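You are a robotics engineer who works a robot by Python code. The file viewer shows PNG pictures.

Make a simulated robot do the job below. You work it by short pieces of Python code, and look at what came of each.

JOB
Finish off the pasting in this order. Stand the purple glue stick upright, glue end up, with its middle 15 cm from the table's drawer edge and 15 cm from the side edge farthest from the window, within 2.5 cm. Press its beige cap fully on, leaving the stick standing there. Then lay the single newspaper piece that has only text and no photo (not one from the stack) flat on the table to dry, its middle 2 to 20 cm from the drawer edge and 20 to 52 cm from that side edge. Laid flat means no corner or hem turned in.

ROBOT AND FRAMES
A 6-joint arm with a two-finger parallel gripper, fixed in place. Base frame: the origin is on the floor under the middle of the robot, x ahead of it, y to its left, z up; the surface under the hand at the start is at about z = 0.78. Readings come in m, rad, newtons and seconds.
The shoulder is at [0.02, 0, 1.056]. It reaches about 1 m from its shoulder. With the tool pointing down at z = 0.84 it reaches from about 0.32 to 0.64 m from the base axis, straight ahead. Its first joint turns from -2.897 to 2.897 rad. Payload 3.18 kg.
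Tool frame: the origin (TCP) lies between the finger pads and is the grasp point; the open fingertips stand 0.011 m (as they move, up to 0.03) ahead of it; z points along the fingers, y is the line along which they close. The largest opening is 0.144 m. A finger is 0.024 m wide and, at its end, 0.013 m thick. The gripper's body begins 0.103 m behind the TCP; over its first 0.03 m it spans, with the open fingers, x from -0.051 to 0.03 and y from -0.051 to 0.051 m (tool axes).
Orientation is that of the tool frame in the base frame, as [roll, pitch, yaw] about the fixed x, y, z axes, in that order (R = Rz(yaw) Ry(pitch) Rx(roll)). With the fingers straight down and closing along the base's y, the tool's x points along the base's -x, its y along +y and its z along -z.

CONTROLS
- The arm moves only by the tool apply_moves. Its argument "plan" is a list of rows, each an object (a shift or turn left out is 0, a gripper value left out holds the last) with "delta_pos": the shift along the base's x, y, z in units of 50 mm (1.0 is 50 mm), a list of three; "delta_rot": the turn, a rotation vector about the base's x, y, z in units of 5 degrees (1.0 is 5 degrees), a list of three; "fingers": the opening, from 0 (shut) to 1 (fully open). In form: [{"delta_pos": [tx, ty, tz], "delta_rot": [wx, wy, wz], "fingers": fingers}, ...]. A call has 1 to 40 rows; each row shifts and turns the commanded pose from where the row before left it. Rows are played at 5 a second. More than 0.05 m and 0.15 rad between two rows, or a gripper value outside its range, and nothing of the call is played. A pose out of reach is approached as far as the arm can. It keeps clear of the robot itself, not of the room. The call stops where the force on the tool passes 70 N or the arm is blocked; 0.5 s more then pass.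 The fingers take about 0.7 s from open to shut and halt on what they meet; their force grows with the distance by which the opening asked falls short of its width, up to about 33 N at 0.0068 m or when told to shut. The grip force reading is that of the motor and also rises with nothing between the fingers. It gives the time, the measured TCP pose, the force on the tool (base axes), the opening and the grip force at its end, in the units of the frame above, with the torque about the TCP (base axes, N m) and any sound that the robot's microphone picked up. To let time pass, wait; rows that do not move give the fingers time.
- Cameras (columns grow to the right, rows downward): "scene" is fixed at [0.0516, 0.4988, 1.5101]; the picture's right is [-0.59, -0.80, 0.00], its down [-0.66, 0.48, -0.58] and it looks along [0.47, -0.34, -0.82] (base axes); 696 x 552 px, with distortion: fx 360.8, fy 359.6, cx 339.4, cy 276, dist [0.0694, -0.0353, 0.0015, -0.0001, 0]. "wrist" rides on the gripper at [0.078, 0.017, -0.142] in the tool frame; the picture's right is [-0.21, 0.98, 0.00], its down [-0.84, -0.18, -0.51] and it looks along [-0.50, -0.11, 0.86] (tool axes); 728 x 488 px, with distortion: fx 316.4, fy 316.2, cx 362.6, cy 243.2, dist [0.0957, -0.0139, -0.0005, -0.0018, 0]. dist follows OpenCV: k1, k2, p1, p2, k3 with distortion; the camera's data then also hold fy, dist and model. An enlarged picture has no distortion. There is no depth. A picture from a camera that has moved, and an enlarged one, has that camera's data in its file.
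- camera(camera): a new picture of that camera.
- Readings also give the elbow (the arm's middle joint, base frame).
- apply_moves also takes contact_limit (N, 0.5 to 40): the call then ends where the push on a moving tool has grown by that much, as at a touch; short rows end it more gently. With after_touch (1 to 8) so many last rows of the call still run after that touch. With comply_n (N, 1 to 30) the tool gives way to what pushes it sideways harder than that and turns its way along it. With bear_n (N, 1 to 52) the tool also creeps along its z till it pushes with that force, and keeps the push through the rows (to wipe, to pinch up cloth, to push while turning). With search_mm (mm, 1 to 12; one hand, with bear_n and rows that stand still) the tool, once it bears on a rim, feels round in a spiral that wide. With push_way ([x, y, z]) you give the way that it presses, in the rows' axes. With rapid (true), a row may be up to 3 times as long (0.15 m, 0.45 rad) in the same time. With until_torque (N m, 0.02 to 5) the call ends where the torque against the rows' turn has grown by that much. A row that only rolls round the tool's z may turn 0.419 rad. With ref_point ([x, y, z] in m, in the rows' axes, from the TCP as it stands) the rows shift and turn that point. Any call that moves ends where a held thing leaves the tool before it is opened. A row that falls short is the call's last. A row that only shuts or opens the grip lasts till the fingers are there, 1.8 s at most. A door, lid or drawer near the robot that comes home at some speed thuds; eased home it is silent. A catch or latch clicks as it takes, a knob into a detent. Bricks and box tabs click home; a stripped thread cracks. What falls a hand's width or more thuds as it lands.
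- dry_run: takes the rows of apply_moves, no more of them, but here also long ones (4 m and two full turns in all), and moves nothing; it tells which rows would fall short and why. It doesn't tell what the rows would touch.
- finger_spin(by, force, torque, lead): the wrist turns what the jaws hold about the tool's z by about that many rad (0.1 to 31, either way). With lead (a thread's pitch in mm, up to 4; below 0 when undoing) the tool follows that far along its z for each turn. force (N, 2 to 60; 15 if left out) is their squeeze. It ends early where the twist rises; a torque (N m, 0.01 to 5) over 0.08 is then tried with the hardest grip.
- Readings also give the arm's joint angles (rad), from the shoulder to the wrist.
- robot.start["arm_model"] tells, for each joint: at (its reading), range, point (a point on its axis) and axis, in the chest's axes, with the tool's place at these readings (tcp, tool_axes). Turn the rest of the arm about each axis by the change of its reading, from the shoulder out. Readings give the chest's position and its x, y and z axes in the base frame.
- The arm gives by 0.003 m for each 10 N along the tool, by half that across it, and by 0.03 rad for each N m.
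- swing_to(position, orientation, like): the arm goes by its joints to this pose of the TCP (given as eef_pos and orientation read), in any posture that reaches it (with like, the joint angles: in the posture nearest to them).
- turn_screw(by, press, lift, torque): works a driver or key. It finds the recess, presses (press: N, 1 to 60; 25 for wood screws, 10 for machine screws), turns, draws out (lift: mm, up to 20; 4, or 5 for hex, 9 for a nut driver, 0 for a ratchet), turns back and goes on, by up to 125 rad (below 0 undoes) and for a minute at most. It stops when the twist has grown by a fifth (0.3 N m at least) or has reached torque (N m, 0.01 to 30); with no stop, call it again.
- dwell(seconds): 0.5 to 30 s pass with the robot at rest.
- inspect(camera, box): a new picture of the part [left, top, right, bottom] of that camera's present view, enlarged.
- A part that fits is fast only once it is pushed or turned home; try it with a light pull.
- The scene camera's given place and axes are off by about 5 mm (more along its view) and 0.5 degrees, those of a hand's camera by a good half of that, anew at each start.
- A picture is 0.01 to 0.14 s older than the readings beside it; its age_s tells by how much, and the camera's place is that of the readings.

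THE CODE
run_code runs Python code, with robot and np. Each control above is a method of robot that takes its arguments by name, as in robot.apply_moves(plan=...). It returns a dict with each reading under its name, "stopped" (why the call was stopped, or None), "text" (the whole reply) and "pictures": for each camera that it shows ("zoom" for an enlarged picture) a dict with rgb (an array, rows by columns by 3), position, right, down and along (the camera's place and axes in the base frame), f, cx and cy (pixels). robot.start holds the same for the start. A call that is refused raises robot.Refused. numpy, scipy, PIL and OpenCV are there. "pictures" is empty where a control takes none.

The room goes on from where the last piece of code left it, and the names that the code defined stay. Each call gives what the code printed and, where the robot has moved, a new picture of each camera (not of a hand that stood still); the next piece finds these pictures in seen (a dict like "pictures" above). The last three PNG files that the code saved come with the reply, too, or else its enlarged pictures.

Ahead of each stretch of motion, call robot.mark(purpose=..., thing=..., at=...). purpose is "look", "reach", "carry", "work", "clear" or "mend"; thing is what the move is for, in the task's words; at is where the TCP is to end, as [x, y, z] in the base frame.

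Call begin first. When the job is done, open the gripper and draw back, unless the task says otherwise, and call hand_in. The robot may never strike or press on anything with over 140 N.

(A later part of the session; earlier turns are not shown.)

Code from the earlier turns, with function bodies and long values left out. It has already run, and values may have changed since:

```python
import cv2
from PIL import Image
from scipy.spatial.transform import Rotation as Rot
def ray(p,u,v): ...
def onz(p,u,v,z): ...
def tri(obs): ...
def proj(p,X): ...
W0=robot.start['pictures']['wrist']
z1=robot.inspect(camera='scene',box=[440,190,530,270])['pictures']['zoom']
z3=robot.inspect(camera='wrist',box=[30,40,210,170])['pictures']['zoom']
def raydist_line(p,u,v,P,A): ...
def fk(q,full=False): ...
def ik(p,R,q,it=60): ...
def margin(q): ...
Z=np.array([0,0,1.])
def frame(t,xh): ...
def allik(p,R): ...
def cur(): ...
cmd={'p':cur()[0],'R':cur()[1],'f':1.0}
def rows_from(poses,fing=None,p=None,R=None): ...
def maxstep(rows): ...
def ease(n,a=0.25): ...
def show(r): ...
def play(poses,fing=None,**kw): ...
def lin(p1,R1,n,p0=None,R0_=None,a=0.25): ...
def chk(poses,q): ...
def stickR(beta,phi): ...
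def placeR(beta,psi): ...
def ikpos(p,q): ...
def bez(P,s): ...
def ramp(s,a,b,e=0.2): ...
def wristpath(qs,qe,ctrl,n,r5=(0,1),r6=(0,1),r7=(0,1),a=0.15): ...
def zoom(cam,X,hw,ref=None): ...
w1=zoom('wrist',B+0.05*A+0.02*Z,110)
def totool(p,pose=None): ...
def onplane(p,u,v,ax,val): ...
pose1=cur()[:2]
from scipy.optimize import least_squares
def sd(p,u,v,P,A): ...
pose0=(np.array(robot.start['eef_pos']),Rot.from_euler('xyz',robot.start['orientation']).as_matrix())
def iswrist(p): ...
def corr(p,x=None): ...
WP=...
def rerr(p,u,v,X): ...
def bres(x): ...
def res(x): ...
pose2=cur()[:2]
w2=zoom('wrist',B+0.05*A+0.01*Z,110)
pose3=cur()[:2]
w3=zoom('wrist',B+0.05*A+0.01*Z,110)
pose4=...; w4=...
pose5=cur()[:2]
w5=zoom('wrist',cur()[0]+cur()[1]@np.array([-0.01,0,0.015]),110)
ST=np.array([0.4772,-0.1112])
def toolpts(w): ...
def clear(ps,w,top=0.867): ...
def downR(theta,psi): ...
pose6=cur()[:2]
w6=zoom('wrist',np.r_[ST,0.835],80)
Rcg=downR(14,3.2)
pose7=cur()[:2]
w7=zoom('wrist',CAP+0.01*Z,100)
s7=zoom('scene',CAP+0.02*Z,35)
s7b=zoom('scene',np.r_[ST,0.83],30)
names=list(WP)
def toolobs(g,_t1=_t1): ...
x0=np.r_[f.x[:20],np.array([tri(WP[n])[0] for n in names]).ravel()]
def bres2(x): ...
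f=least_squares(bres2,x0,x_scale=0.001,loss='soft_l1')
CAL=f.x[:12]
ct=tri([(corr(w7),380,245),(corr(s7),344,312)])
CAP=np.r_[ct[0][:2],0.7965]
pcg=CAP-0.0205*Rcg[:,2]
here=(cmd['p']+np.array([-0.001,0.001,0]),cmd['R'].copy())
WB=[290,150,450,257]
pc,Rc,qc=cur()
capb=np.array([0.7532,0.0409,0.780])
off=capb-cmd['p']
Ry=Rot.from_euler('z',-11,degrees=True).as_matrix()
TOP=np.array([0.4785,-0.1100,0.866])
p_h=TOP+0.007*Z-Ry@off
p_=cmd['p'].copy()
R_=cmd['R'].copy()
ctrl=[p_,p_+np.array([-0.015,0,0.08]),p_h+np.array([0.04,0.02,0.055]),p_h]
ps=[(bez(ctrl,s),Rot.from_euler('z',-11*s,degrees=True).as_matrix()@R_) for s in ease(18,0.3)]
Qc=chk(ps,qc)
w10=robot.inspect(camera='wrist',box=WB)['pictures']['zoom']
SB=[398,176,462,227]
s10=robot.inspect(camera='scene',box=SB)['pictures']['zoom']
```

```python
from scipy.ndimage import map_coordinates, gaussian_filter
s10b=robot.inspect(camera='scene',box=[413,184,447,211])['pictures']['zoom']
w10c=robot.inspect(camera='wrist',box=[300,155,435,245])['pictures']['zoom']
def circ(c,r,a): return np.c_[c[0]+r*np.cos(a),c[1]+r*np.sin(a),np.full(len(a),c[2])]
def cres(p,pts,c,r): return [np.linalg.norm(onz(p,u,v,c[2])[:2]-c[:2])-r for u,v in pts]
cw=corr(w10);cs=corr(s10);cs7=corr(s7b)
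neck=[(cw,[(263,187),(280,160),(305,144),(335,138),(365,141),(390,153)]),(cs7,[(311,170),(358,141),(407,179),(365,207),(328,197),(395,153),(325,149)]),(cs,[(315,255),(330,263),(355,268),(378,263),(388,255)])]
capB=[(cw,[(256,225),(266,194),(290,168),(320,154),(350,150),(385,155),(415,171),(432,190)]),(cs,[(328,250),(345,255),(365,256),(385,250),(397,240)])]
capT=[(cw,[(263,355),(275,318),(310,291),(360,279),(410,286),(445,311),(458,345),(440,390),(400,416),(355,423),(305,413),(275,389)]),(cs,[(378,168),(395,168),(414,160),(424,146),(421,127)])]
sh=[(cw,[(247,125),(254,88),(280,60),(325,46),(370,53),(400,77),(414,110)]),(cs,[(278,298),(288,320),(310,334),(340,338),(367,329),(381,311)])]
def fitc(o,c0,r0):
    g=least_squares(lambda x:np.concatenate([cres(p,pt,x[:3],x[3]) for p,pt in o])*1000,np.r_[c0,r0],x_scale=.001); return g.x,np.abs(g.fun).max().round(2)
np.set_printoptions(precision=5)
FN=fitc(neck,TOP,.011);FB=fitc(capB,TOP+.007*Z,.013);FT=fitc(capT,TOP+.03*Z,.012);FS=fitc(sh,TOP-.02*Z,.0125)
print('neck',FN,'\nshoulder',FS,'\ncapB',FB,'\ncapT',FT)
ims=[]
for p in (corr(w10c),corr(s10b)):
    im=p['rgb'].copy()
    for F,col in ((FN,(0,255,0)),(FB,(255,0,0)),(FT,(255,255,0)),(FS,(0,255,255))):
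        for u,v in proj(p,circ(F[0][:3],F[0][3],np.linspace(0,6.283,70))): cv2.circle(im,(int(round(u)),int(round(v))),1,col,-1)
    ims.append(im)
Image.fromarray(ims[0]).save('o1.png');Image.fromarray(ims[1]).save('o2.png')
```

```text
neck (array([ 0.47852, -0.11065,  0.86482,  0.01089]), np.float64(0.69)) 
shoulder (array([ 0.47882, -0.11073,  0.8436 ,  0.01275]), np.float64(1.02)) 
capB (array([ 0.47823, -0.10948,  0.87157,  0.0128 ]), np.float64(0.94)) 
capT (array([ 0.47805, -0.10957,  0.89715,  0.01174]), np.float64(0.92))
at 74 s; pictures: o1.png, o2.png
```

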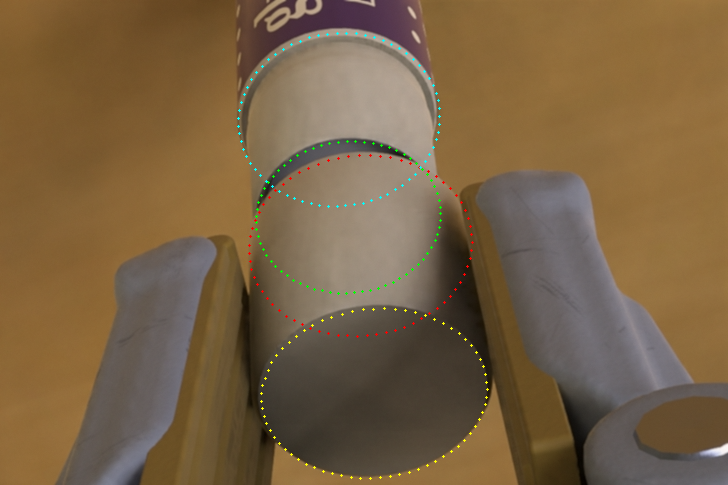

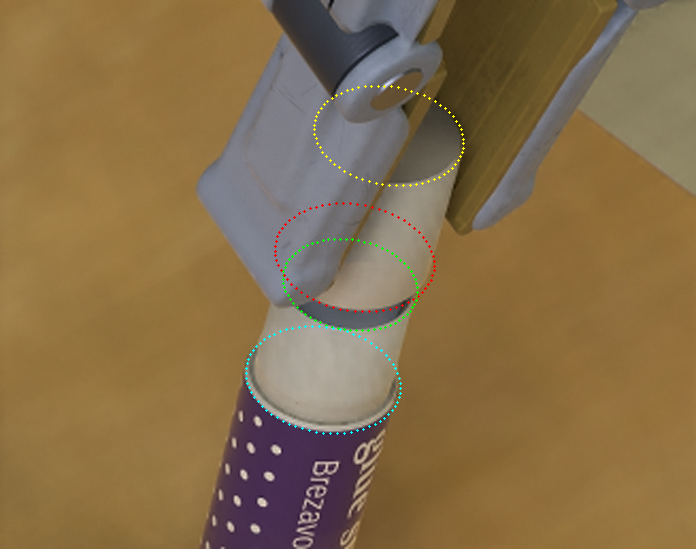

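```python
def shifted(p,d):
    if not iswrist(p): return p
    q=dict(p);q['position']=p['position']+d;return q
def jres(x):
    d=x[:3];nx,ny,nz,ro,ri,sz,sr=x[3:10];bx,by,bz,br,tx,ty,tz,tr=x[10:]
    r=list(d/0.002*0.0001)
    for p,pt in neck: r+=cres(shifted(p,d),pt,np.array([nx,ny,nz]),ro if p is cs7 else ri)
    for p,pt in sh: r+=cres(shifted(p,d),pt,np.array([nx,ny,sz]),sr)
    for p,pt in capB: r+=cres(shifted(p,d),pt,np.array([bx,by,bz]),br)
    for p,pt in capT: r+=cres(shifted(p,d),pt,np.array([tx,ty,tz]),tr)
    r+=[(bx-tx)*.5,(by-ty)*.5]
    return np.array(r)*1000
g=least_squares(jres,np.r_[0,0,0,FN[0],0.0104,0.8436,0.0127,FB[0],FT[0]],x_scale=.001);print(g.x,np.abs(g.fun).max())
dxy=g.x[3:5]-g.x[10:12];gap=g.x[12]-g.x[5];print(dxy,gap)
G10=g.x.copy()
p1=cmd['p']+np.r_[dxy,-(gap-0.0018)]
r=play(lin(p1,cmd['R'],3),contact_limit=3)
w11=robot.inspect(camera='wrist',box=[300,155,435,245])['pictures']['zoom']
s11=robot.inspect(camera='scene',box=[413,184,447,211])['pictures']['zoom']
```

```text
[ 0.00076  0.00092  0.00083  0.4784  -0.10974  0.86549  0.01085  0.01049
  0.84461  0.01245  0.47841 -0.10859  0.87186  0.01243  0.47822 -0.10855
  0.89826  0.01192] 0.5539547523418907
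[-0.00002 -0.00114] 0.006369555686835837
clock: 75.3
eef_pos: [0.4721, -0.1107, 0.9044]
orientation: [3.141, 0.241, 3.003]
force: [0.0, 0.1, 0.7]
wrist_torque: [0.01, 0.03, -0.01]
width: 0.0262
grasp_force: 30.0
joint angles: [0.258, 0.354, 0.0, 2.155, 0.077, 0.393, -0.187]
elbow: [0.1875, -0.0441, 1.4139]
joints allow a turn about the tool's z of: [3.142, -2.793]
chest position: [-0.0004, 0.0012, 1.0556]
chest axes: [[1.0, 0.0, 0.0], [0.0, 1.0, 0.0], [0.0, 0.0, 1.0]]
stopped: None
err [-0.00049  0.00043  0.00119] [-0.1911   0.23931  0.07591]
at 75 s; pictures: scene, wrist, 095_zoom.png, 096_zoom.png
```

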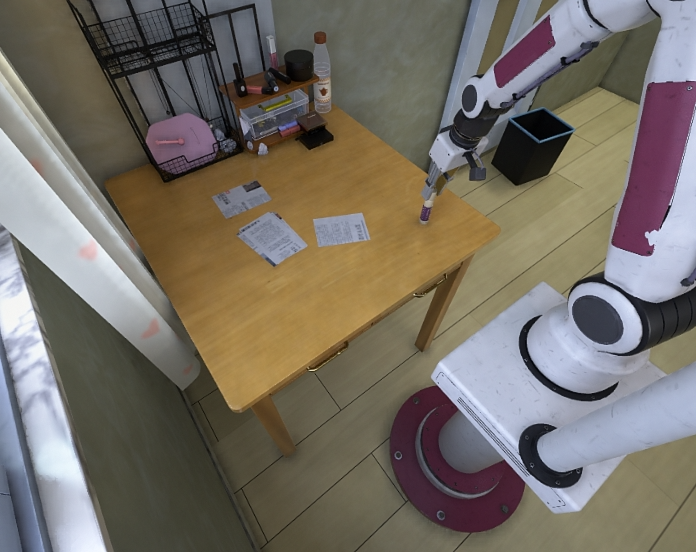

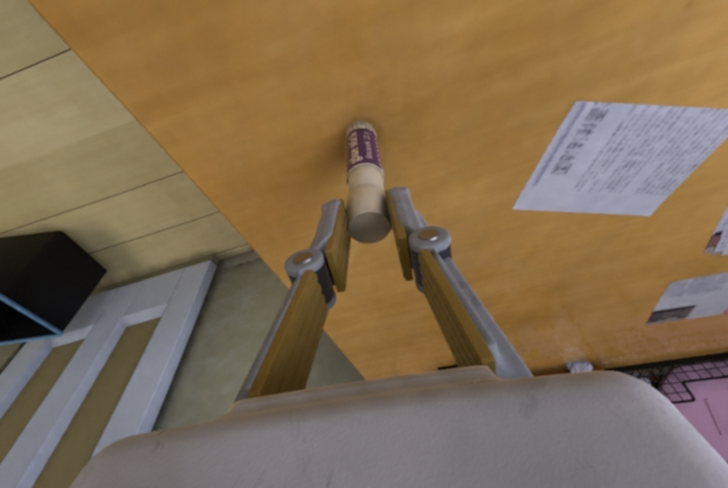

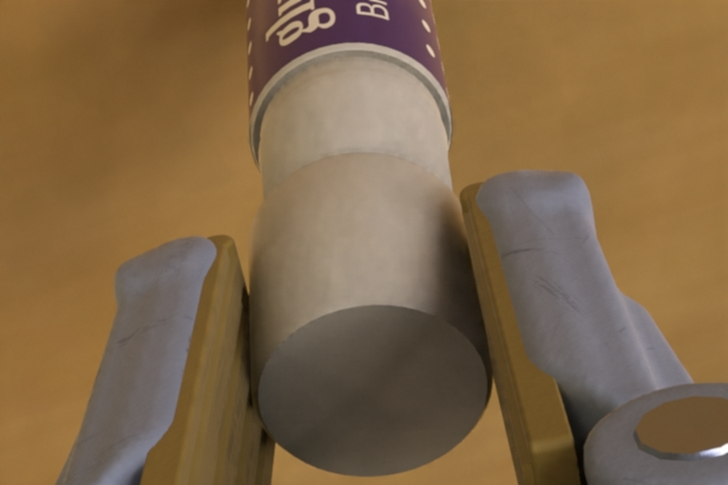

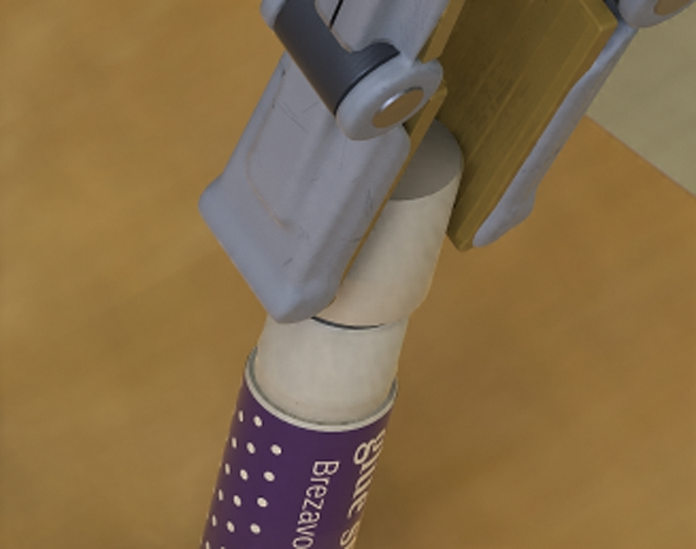

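```python
cam=shifted(corr(w10c),G10[:3])
pt=[(251,135),(257,97),(285,64),(320,47),(355,42),(395,50),(430,74),(452,120)]
g2=least_squares(lambda x:np.array(cres(cam,pt,np.array([x[0],x[1],G10[8]+0.0046]),G10[9]))*1000,G10[3:5],x_scale=.001)
e=g2.x-G10[10:12];print('remaining',e,g2.fun)
if np.linalg.norm(e)<0.0009:
    p_rim=cmd['p'].copy()
    robot.mark(purpose='work',thing='beige cap',at=[float(x) for x in p_rim-0.0227*Z])
    r=play(lin(p_rim-0.0235*Z,cmd['R'],12,a=0.3),contact_limit=6)
    w12=robot.inspect(camera='wrist',box=[300,155,435,245])['pictures']['zoom']
    s12=robot.inspect(camera='scene',box=SB)['pictures']['zoom']
```

```text
remaining [-0.00013  0.0005 ] [-0.09587  0.14192  0.08982 -0.00637 -0.02221 -0.07288 -0.08518  0.18671]
clock: 77.9
eef_pos: [0.4722, -0.1106, 0.8826]
orientation: [3.141, 0.241, 3.003]
force: [0.2, 0.4, 4.9]
wrist_torque: [0.0, 0.01, -0.01]
width: 0.0262
grasp_force: 30.0
joint angles: [0.257, 0.4, 0.0, 2.171, 0.089, 0.33, -0.201]
elbow: [0.2003, -0.0455, 1.4028]
joints allow a turn about the tool's z of: [3.142, -2.793]
chest position: [-0.0005, 0.0012, 1.0556]
chest axes: [[1.0, 0.0, 0.0001], [0.0, 1.0, 0.0], [-0.0001, 0.0, 1.0]]
heard: snap
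stopped: None
err [-0.00039  0.00053  0.00289] [-0.1911   0.23931  0.07591]
at 78 s; pictures: scene, wrist, 099_zoom.png, 100_zoom.png
```

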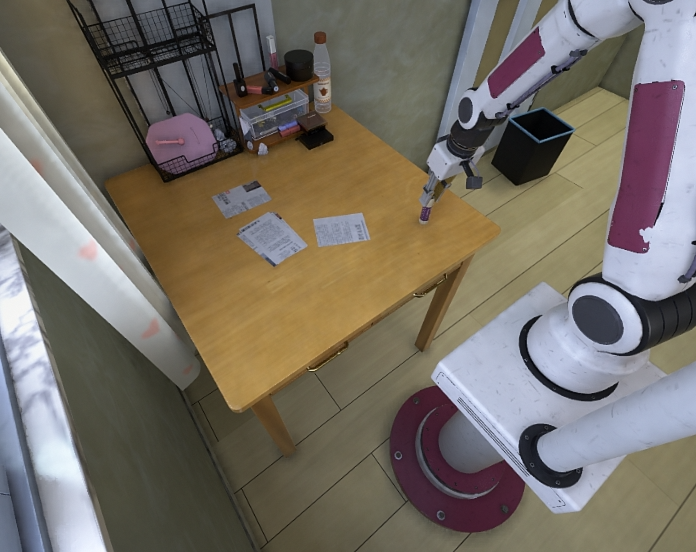

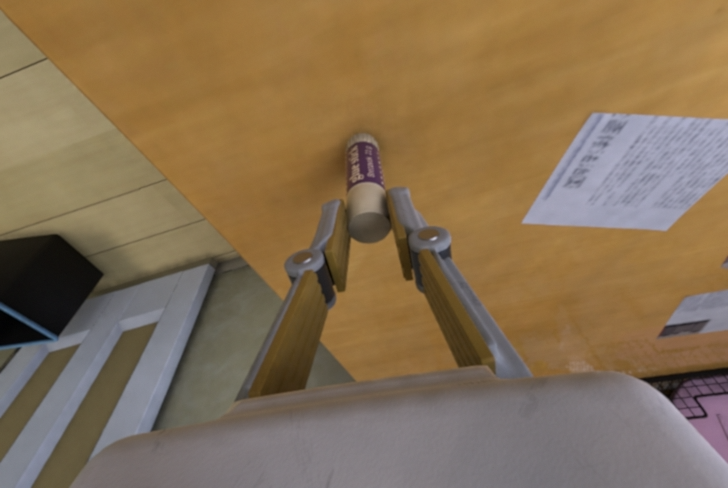

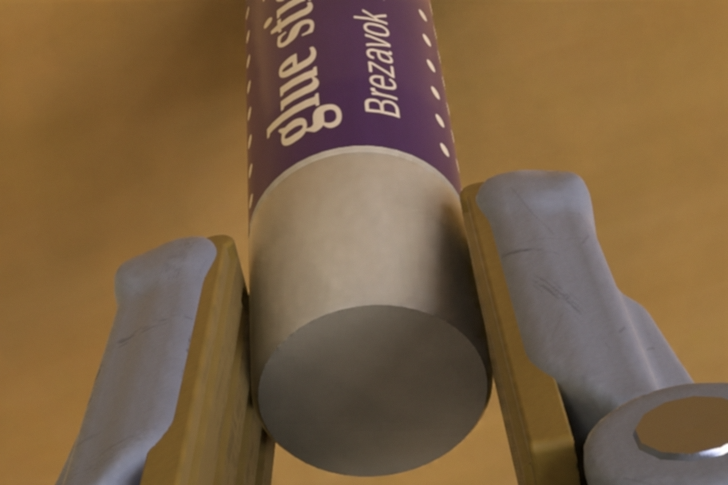

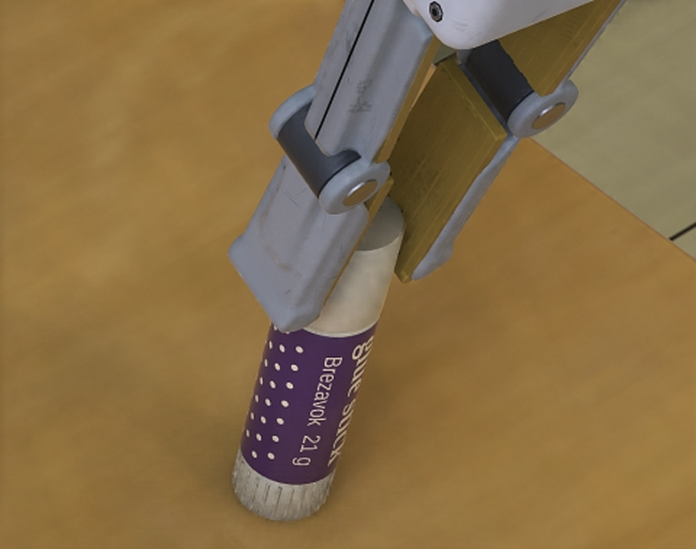

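```python
p_seat=cmd['p'].copy()
r=play(lin(p_seat-0.0038*Z,cmd['R'],3),contact_limit=18)
w13=robot.inspect(camera='wrist',box=[300,155,435,245])['pictures']['zoom']
s13=robot.inspect(camera='scene',box=[410,194,444,221])['pictures']['zoom']
```

```text
clock: 79.0
eef_pos: [0.4725, -0.1106, 0.8823]
orientation: [-3.141, 0.246, 3.002]
force: [-1.3, -0.4, 15.1]
wrist_torque: [-0.04, 0.04, 0.02]
width: 0.0262
grasp_force: 30.1
joint angles: [0.257, 0.401, 0.0, 2.173, 0.091, 0.326, -0.202]
elbow: [0.2028, -0.0505, 1.4031]
joints allow a turn about the tool's z of: [3.142, -2.793]
chest position: [-0.0006, 0.0012, 1.0556]
chest axes: [[1.0, 0.0, 0.0002], [0.0, 1.0, 0.0], [-0.0002, 0.0, 1.0]]
stopped: None
err [-0.00009  0.00053  0.00639] [-0.29612 -0.03508  0.00156]
at 79 s; pictures: scene, wrist, 103_zoom.png, 104_zoom.png
```

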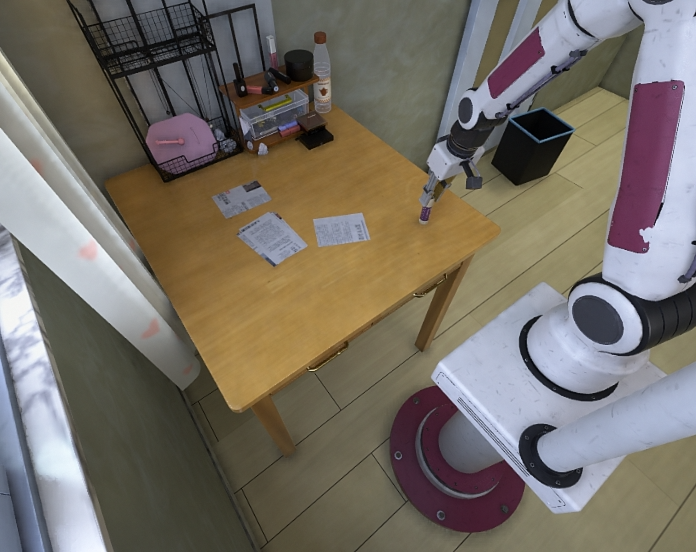

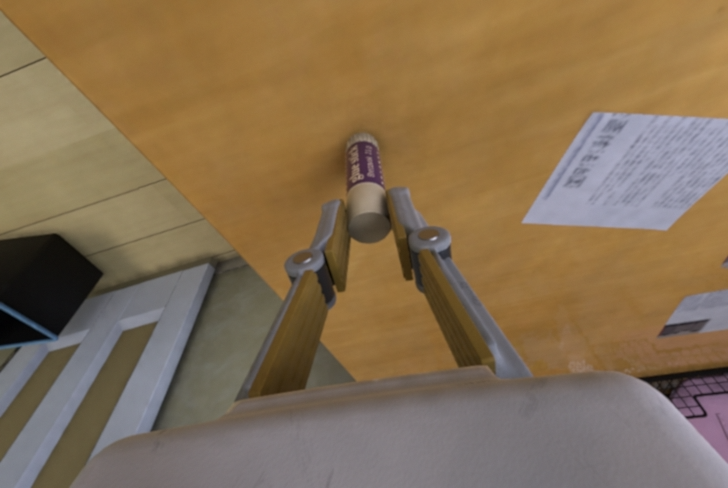

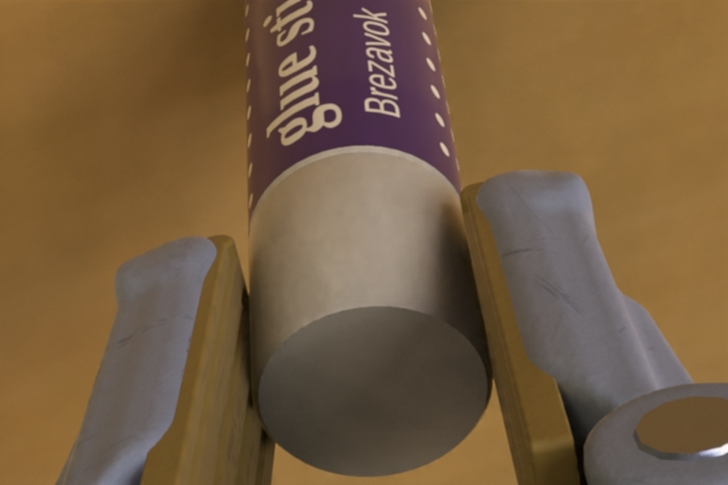

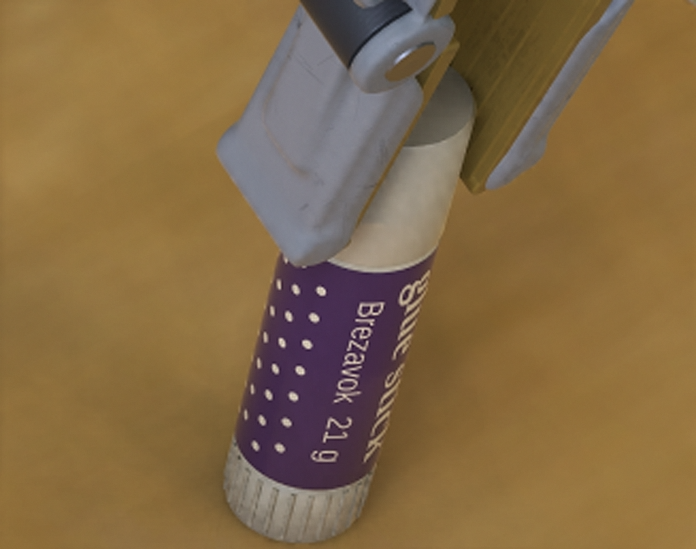

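```python
p_un=cmd['p']+0.0046*Z; R_=cmd['R'].copy()
p_top=p_un-0.04*R_[:,2]
robot.mark(purpose='clear',thing='beige cap',at=[float(x) for x in p_top])
ps=[(p_un,R_)]*3+lin(p_top,R_,4,p0=p_un)
r=play(ps,[None,0.031/0.144,0.052/0.144]+[None]*4)
s14=robot.inspect(camera='scene',box=SB)['pictures']['zoom']
w14=zoom('wrist',np.r_[ST,0.835],70)
```

```text
clock: 81.6
eef_pos: [0.463, -0.1088, 0.9204]
orientation: [-3.141, 0.246, 3.006]
force: [-0.4, -0.1, -1.0]
wrist_torque: [0.01, 0.02, 0.0]
width: 0.0519
grasp_force: 0.0
joint angles: [0.258, 0.304, 0.0, 2.175, 0.07, 0.419, -0.182]
elbow: [0.1702, -0.0395, 1.4181]
joints allow a turn about the tool's z of: [3.142, -2.793]
chest position: [-0.0004, 0.0012, 1.0556]
chest axes: [[1.0, 0.0, 0.0], [0.0, 1.0, 0.0], [0.0, 0.0, 1.0]]
stopped: None
err [0.00003 0.00115 0.00108] [-0.29605 -0.03567  0.23074]
at 82 s; pictures: scene, wrist, 107_zoom.png, 109_zoom.png
```

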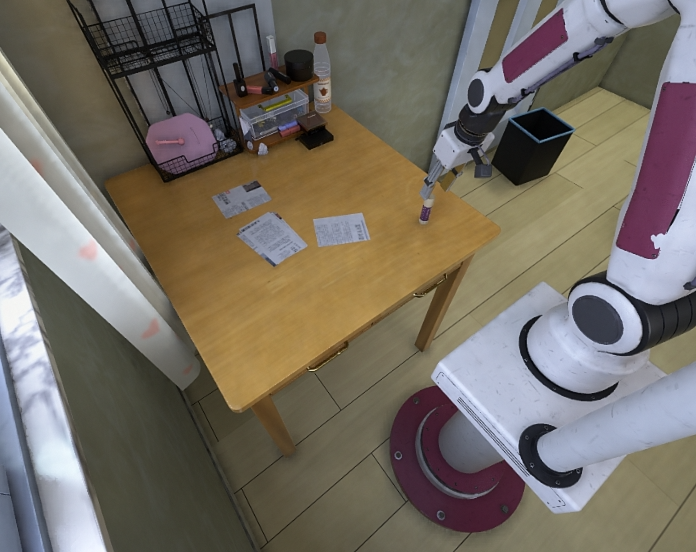

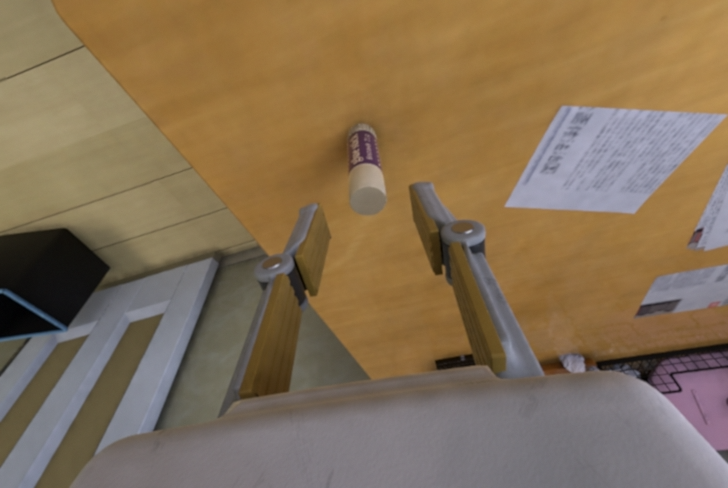

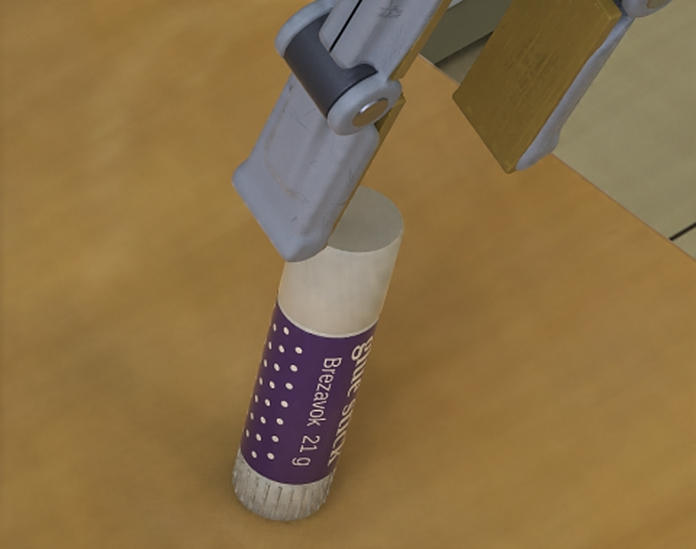

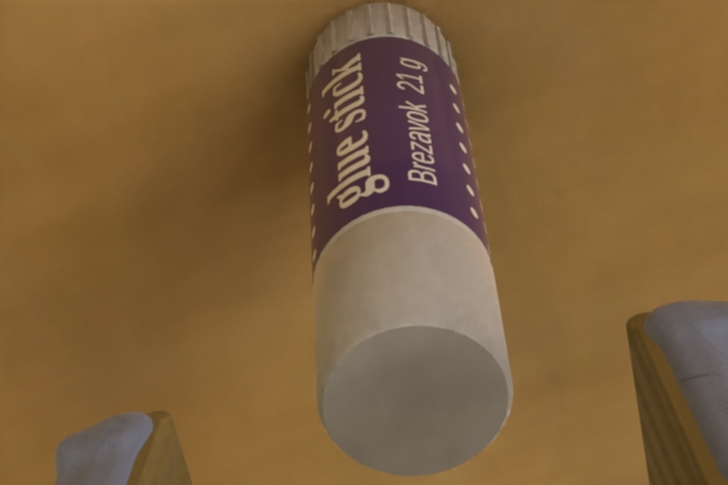

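```python
Rpp=downR(0,-12); pp1=np.array([0.579,0.091,0.818]); p_=cmd['p'].copy(); R_=cmd['R'].copy()
Rpp=Rot.from_rotvec(np.radians([0.2,0,0])).as_matrix()@Rpp
w_=Rot.from_matrix(Rpp@R_.T).as_rotvec()
ctrl=[p_,p_+np.array([0.02,0.06,0.035]),pp1+np.array([-0.01,-0.02,0.08]),pp1]
ps=[(bez(ctrl,s),Rot.from_rotvec(w_*s).as_matrix()@R_) for s in ease(13,0.3)]
chk(ps,cur()[2]);c_=clear(ps,0.052,0.872);print(c_.T,maxstep(rows_from(ps)))
robot.mark(purpose='reach',thing='newspaper piece with only text',at=[0.579,0.091,0.808])
r=play(ps)
r=play(lin(pp1-0.014*Z,Rpp,7,a=0.2),contact_limit=2.5)
w15=robot.inspect(camera='wrist',box=[190,70,550,311])['pictures']['zoom']
s15=robot.inspect(camera='scene',box=[300,190,390,261])['pictures']['zoom']
```

```text
min margin [2.60629 1.26224 0.398   2.78568 0.20824 2.63642] max dq [0.0654  0.07605 0.      0.07745 0.02766 0.04895 0.08918]
[[0.02302 0.02276 0.02428 0.02579 0.03388 0.05798 0.08684 0.11487 0.13921
  0.15659 0.16039 0.16087 0.1609 ]
 [0.10844 0.11212 0.11618 0.11779 0.11441 0.10609 0.09336 0.07677 0.05686
  0.03659 0.02096 0.01119 0.00785]] (np.float64(0.03382832550304231), np.float64(0.027990928076690073))
clock: 84.6
eef_pos: [0.5799, 0.0934, 0.8173]
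orientation: [3.14, -0.001, 2.936]
force: [-0.8, 0.5, -0.2]
wrist_torque: [-0.02, 0.01, 0.0]
width: 0.0515
grasp_force: 0.2
joint angles: [-0.164, 0.803, 0.0, 1.583, 0.003, 0.757, 0.368]
elbow: [0.321, 0.0508, 1.3026]
joints allow a turn about the tool's z of: [2.618, -3.316]
chest position: [-0.0004, 0.0012, 1.0556]
chest axes: [[1.0, 0.0, 0.0], [0.0, 1.0, 0.0], [0.0, 0.0, 1.0]]
stopped: None
err [ 0.0009  0.0024 -0.0007] [-0.0989   0.03688  0.22043]
clock: 86.2
eef_pos: [0.5788, 0.0923, 0.8111]
orientation: [3.14, -0.001, 2.936]
force: [0.0, -1.2, 0.8]
wrist_torque: [0.01, -0.02, 0.02]
width: 0.0515
grasp_force: 0.2
joint angles: [-0.162, 0.812, 0.0, 1.59, 0.003, 0.742, 0.367]
elbow: [0.3259, 0.0504, 1.3018]
joints allow a turn about the tool's z of: [2.618, -3.316]
chest position: [-0.0004, 0.0012, 1.0556]
chest axes: [[1.0, 0.0, 0.0], [0.0, 1.0, 0.0], [0.0, 0.0, 1.0]]
stopped in row 6: the force on the tool changed by as much as was asked; the commanded pose now lies on the row's line, as far along as the tool got
stopped: stopped in row 6: the force on the tool changed by as much as was asked; the commanded pose now lies on the row's line, as far along as the tool got
err [-0.0002  0.0013  0.0071] [-0.0989   0.03688  0.22043]
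at 86 s; pictures: scene, wrist, 113_zoom.png, 114_zoom.png
```

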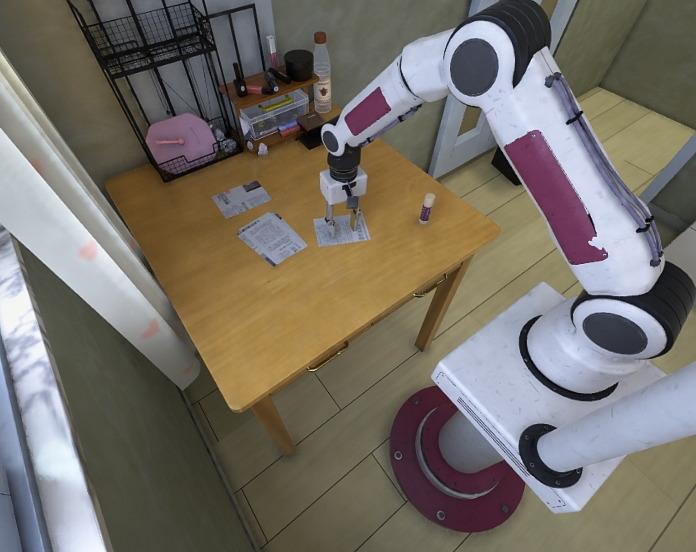

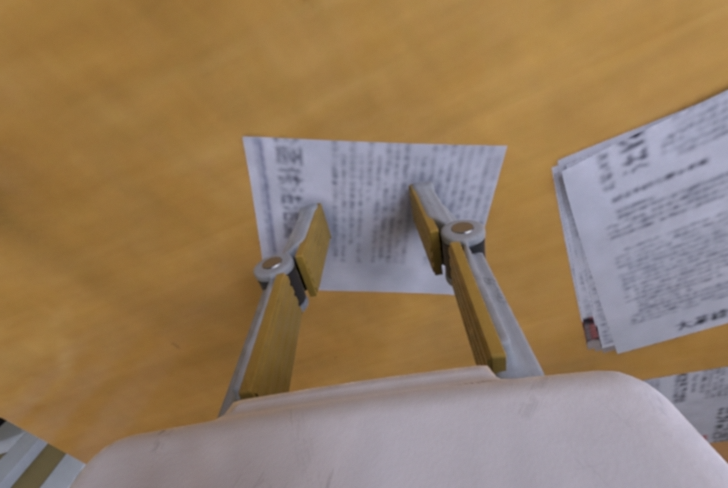

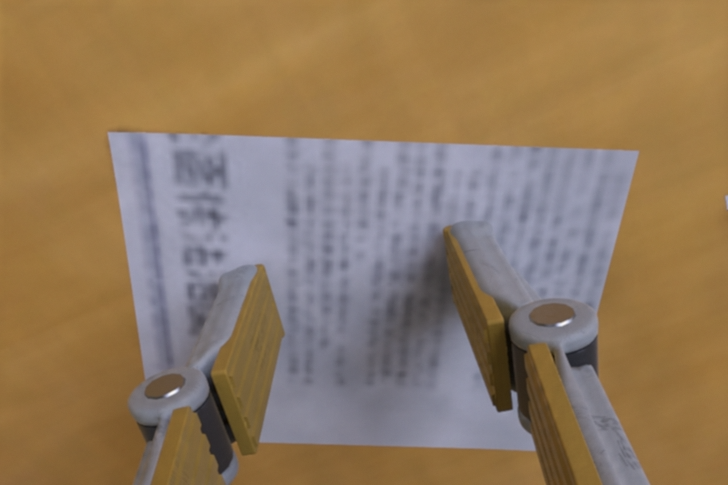

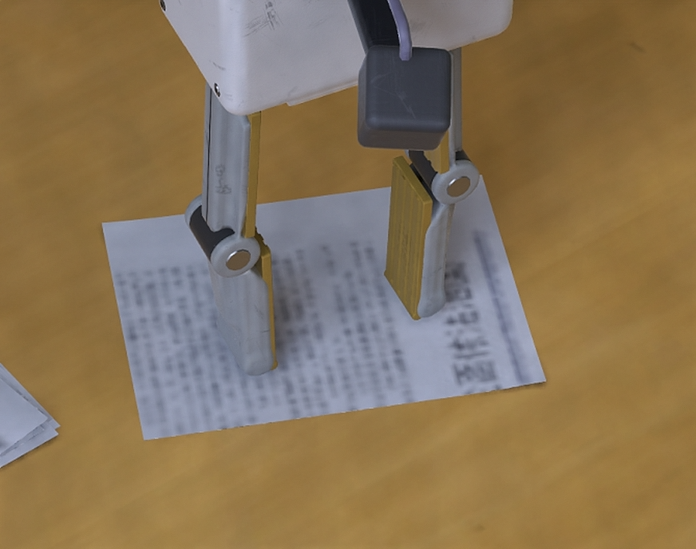

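```python
robot.mark(purpose='carry',thing='newspaper piece with only text',at=[0.435,0.096,0.81])
ps=[(cmd['p'].copy(),cmd['R'].copy())]*2+lin(cmd['p']+np.array([-0.035,0.001,0]),cmd['R'],6,a=0.3)
r=play(ps,bear_n=3)
w16=robot.inspect(camera='wrist',box=[190,70,550,311])['pictures']['zoom']
s16=robot.inspect(camera='scene',box=[300,190,400,269])['pictures']['zoom']
```

```text
clock: 88.2
eef_pos: [0.5449, 0.0925, 0.8114]
orientation: [-3.141, 0.002, 2.933]
force: [0.0, -0.1, 3.7]
wrist_torque: [-0.06, -0.02, 0.04]
width: 0.0515
grasp_force: 0.0
joint angles: [-0.176, 0.747, 0.0, 1.733, 0.0, 0.66, 0.382]
elbow: [0.3118, 0.0553, 1.3169]
joints allow a turn about the tool's z of: [2.618, -3.316]
chest position: [-0.0004, 0.0012, 1.0556]
chest axes: [[1.0, 0.0, 0.0], [0.0, 1.0, 0.0], [0.0, 0.0, 1.0]]
stopped: None
err [ 0.0011 -0.0008  0.0003] [-0.15788 -0.14247 -0.17195]
at 88 s; pictures: scene, wrist, 117_zoom.png, 118_zoom.png
```

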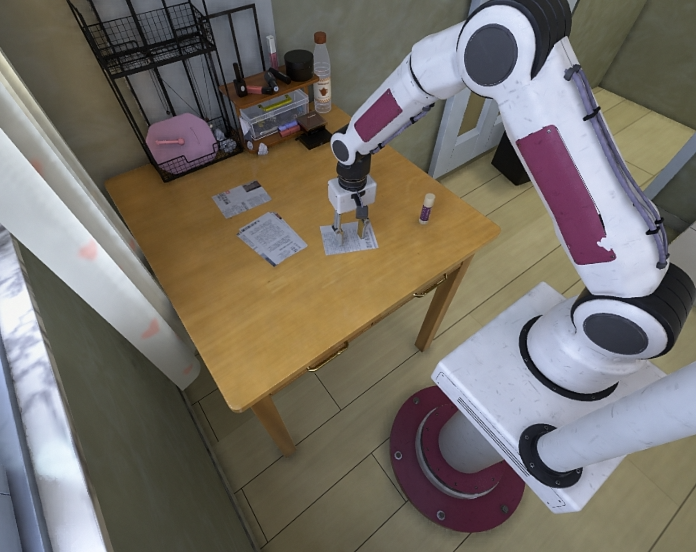

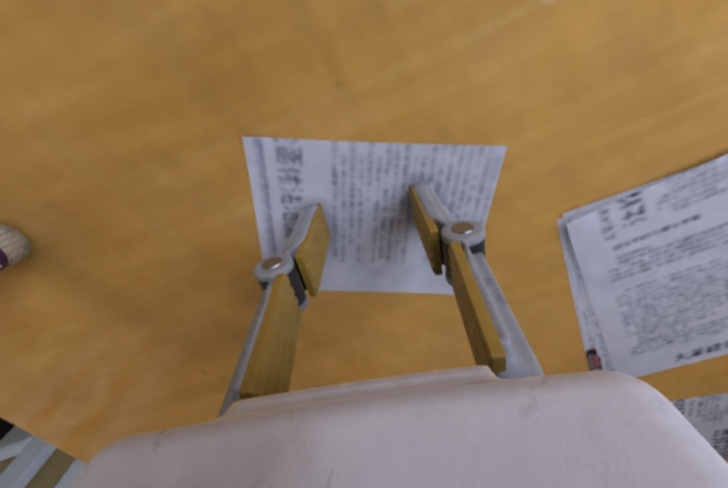

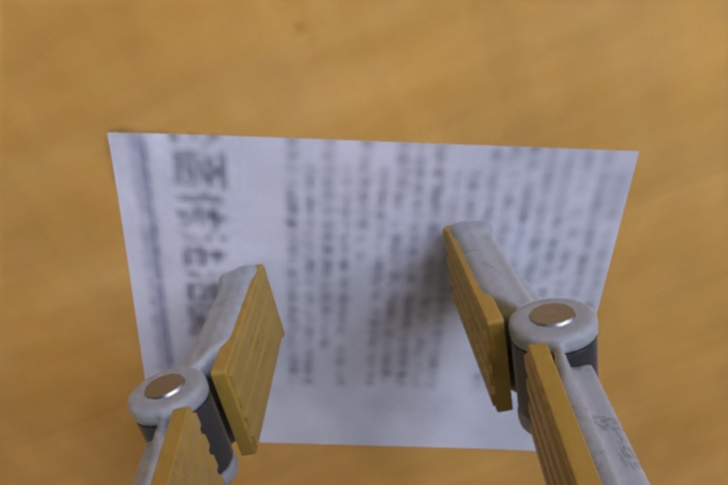

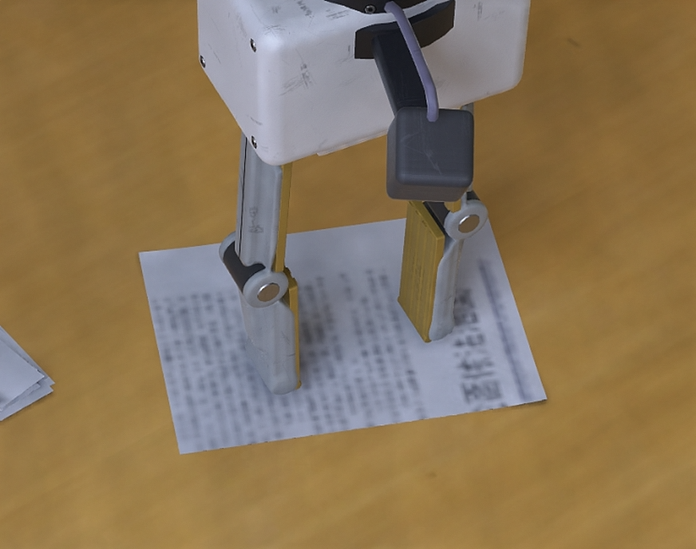

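```python
ps=lin(cmd['p']+np.array([-0.11,0.003,0]),cmd['R'],13,a=0.25);chk(ps,cur()[2])
r=play(ps,bear_n=3)
w17=robot.inspect(camera='wrist',box=[190,70,550,311])['pictures']['zoom']
```

```text
min margin [2.63495 1.31676 0.44163 2.85792 0.3017  2.57282] max dq [0.00608 0.01859 0.      0.04208 0.00017 0.0235  0.00589]
clock: 91.1
eef_pos: [0.4325, 0.0962, 0.8111]
orientation: [-3.141, 0.002, 2.935]
force: [0.7, -0.1, 3.5]
wrist_torque: [-0.05, -0.02, 0.03]
width: 0.0515
grasp_force: 0.0
joint angles: [-0.227, 0.578, 0.0, 2.126, 0.0, 0.438, 0.431]
elbow: [0.2601, 0.0527, 1.3637]
joints allow a turn about the tool's z of: [2.443, -3.316]
chest position: [-0.0004, 0.0012, 1.0556]
chest axes: [[1.0, 0.0, 0.0], [0.0, 1.0, 0.0], [0.0, 0.0, 1.0]]
stopped: None
err [-0.0013 -0.0001  0.    ] [-0.15773 -0.14263 -0.05736]
at 91 s; pictures: scene, wrist, 121_zoom.png
```

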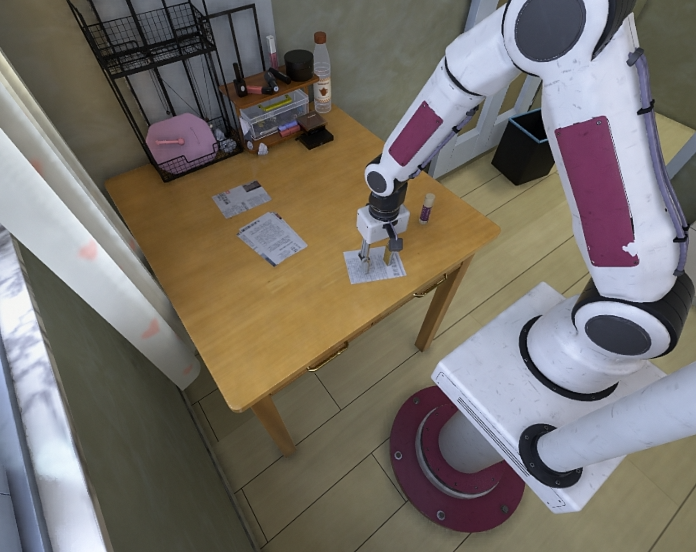

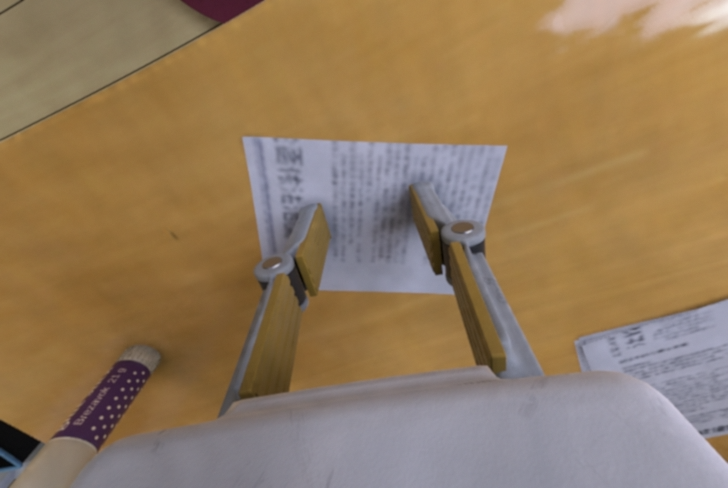

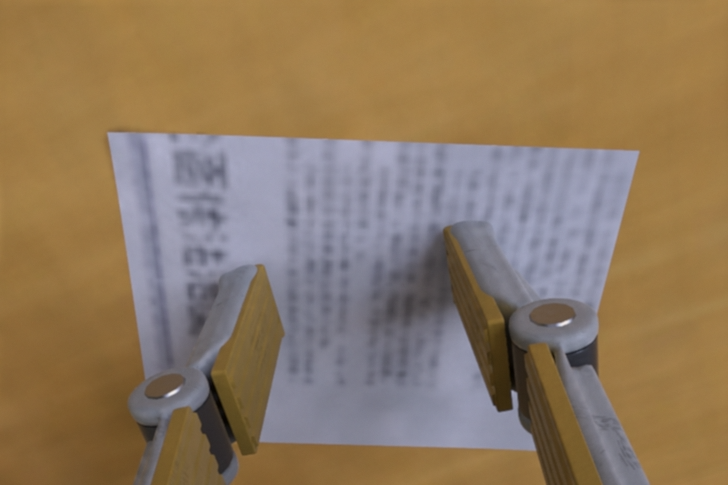

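```python
pend=cmd['p']+0.16*Z
robot.mark(purpose='clear',thing='newspaper piece with only text',at=[float(x) for x in pend])
ps=lin(pend,cmd['R'],10,a=0.4);chk(ps,cur()[2])
r=play(ps,[None]*3+[0.5,0.7,0.9,1.0]+[None]*3)
sf=robot.inspect(camera='scene',box=[325,185,465,296])['pictures']['zoom']
wf=robot.inspect(camera='wrist',box=[100,50,460,291])['pictures']['zoom']
sg=robot.inspect(camera='scene',box=SB)['pictures']['zoom']
```

```text
min margin [2.63494 1.49072 0.44224 2.858   0.08902 2.57042] max dq [0.      0.05301 0.      0.0252  0.00036 0.07295 0.00042]
clock: 93.5
eef_pos: [0.4349, 0.0961, 0.9699]
orientation: [3.14, -0.005, 2.936]
force: [-0.5, -0.4, -0.2]
wrist_torque: [0.0, -0.02, 0.01]
width: 0.1437
grasp_force: 0.0
joint angles: [-0.225, 0.278, 0.0, 1.995, 0.003, 0.871, 0.429]
elbow: [0.1591, 0.0309, 1.4234]
joints allow a turn about the tool's z of: [2.443, -3.316]
chest position: [-0.0004, 0.0012, 1.0556]
chest axes: [[1.0, 0.0, 0.0], [0.0, 1.0, 0.0], [0.0, 0.0, 1.0]]
stopped: None
err [ 0.0011 -0.0002 -0.0012] [0.04679 0.22436 0.     ]
at 93 s; pictures: scene, wrist, 124_zoom.png, 125_zoom.png, 126_zoom.png
```

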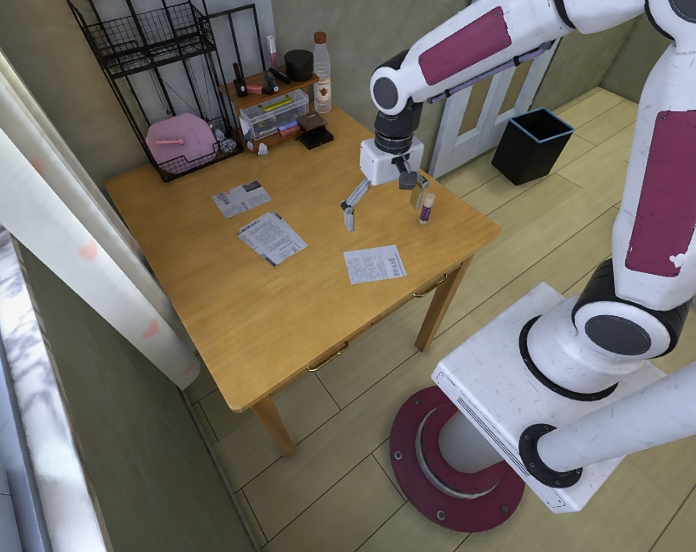

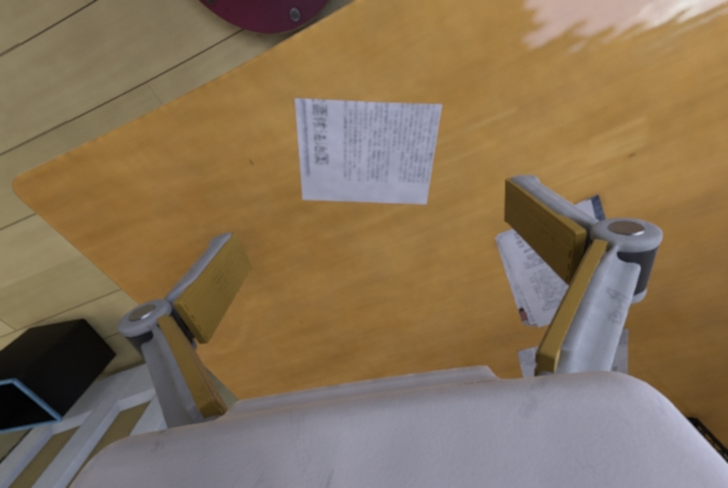

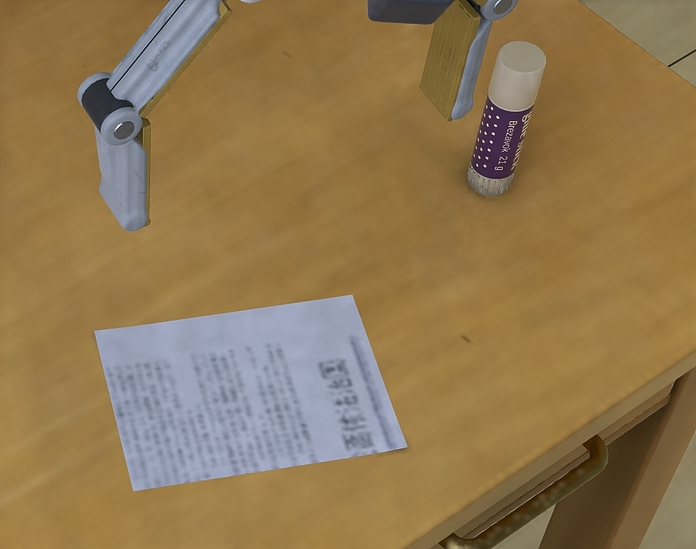

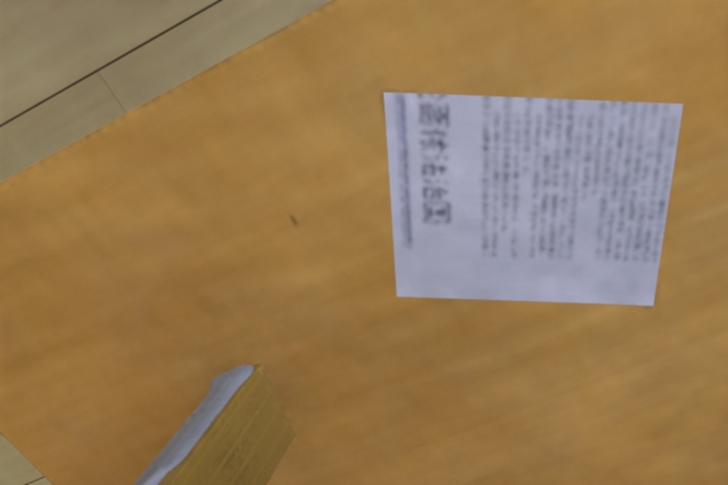

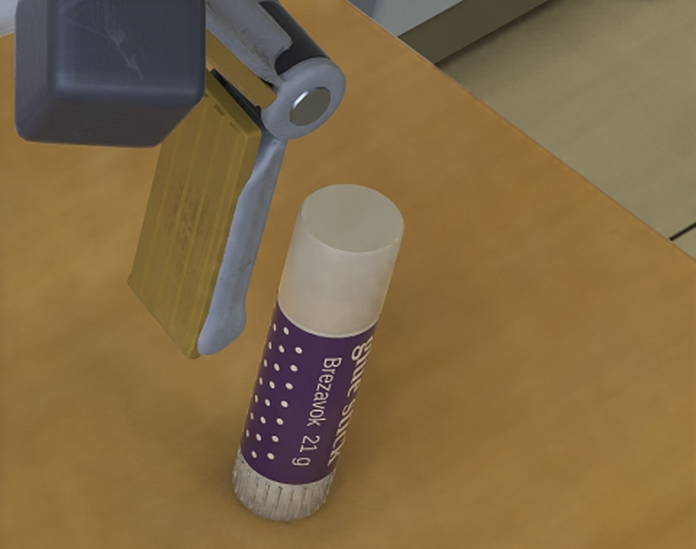

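```python
cs_,cw_=corr(sf),corr(wf)
C4=np.array([tri([(cs_,*a_),(cw_,*b_)])[0] for a_,b_ in [((95,331),(654,306)),((352,294),(397,296)),((407,447),(384,92)),((134,491),(683,103))]])
fx=np.mean([onz(corr(p),u,v,0.779)[0] for p,u,v in [(z3,200,168),(z3,566,73),(wf,0,183),(wf,332,0)]])
sy=np.mean([onz(corr(p),u,v,0.779)[1] for p,u,v in [(z3,308,484),(z1,184,55),(z1,353,181),(wf,0,433)]])
m=C4.mean(0);print(C4,'\npaper',m[0]-fx,m[1]-sy)
t_=onz(corr(sg),352,217,0.871);print('stick',t_[0]-fx,t_[1]-sy)
```

```text
[[0.52112 0.13494 0.7824 ]
 [0.45905 0.00993 0.78353]
 [0.36785 0.05418 0.7832 ]
 [0.42879 0.17965 0.78131]] 
paper 0.11794794292766664 0.35570720191647087
stick 0.15308082130732703 0.150480332645191
at 93 s; pictures: none, as the robot has not moved
```

Request:
hand_in()

```text
Handed in.
```

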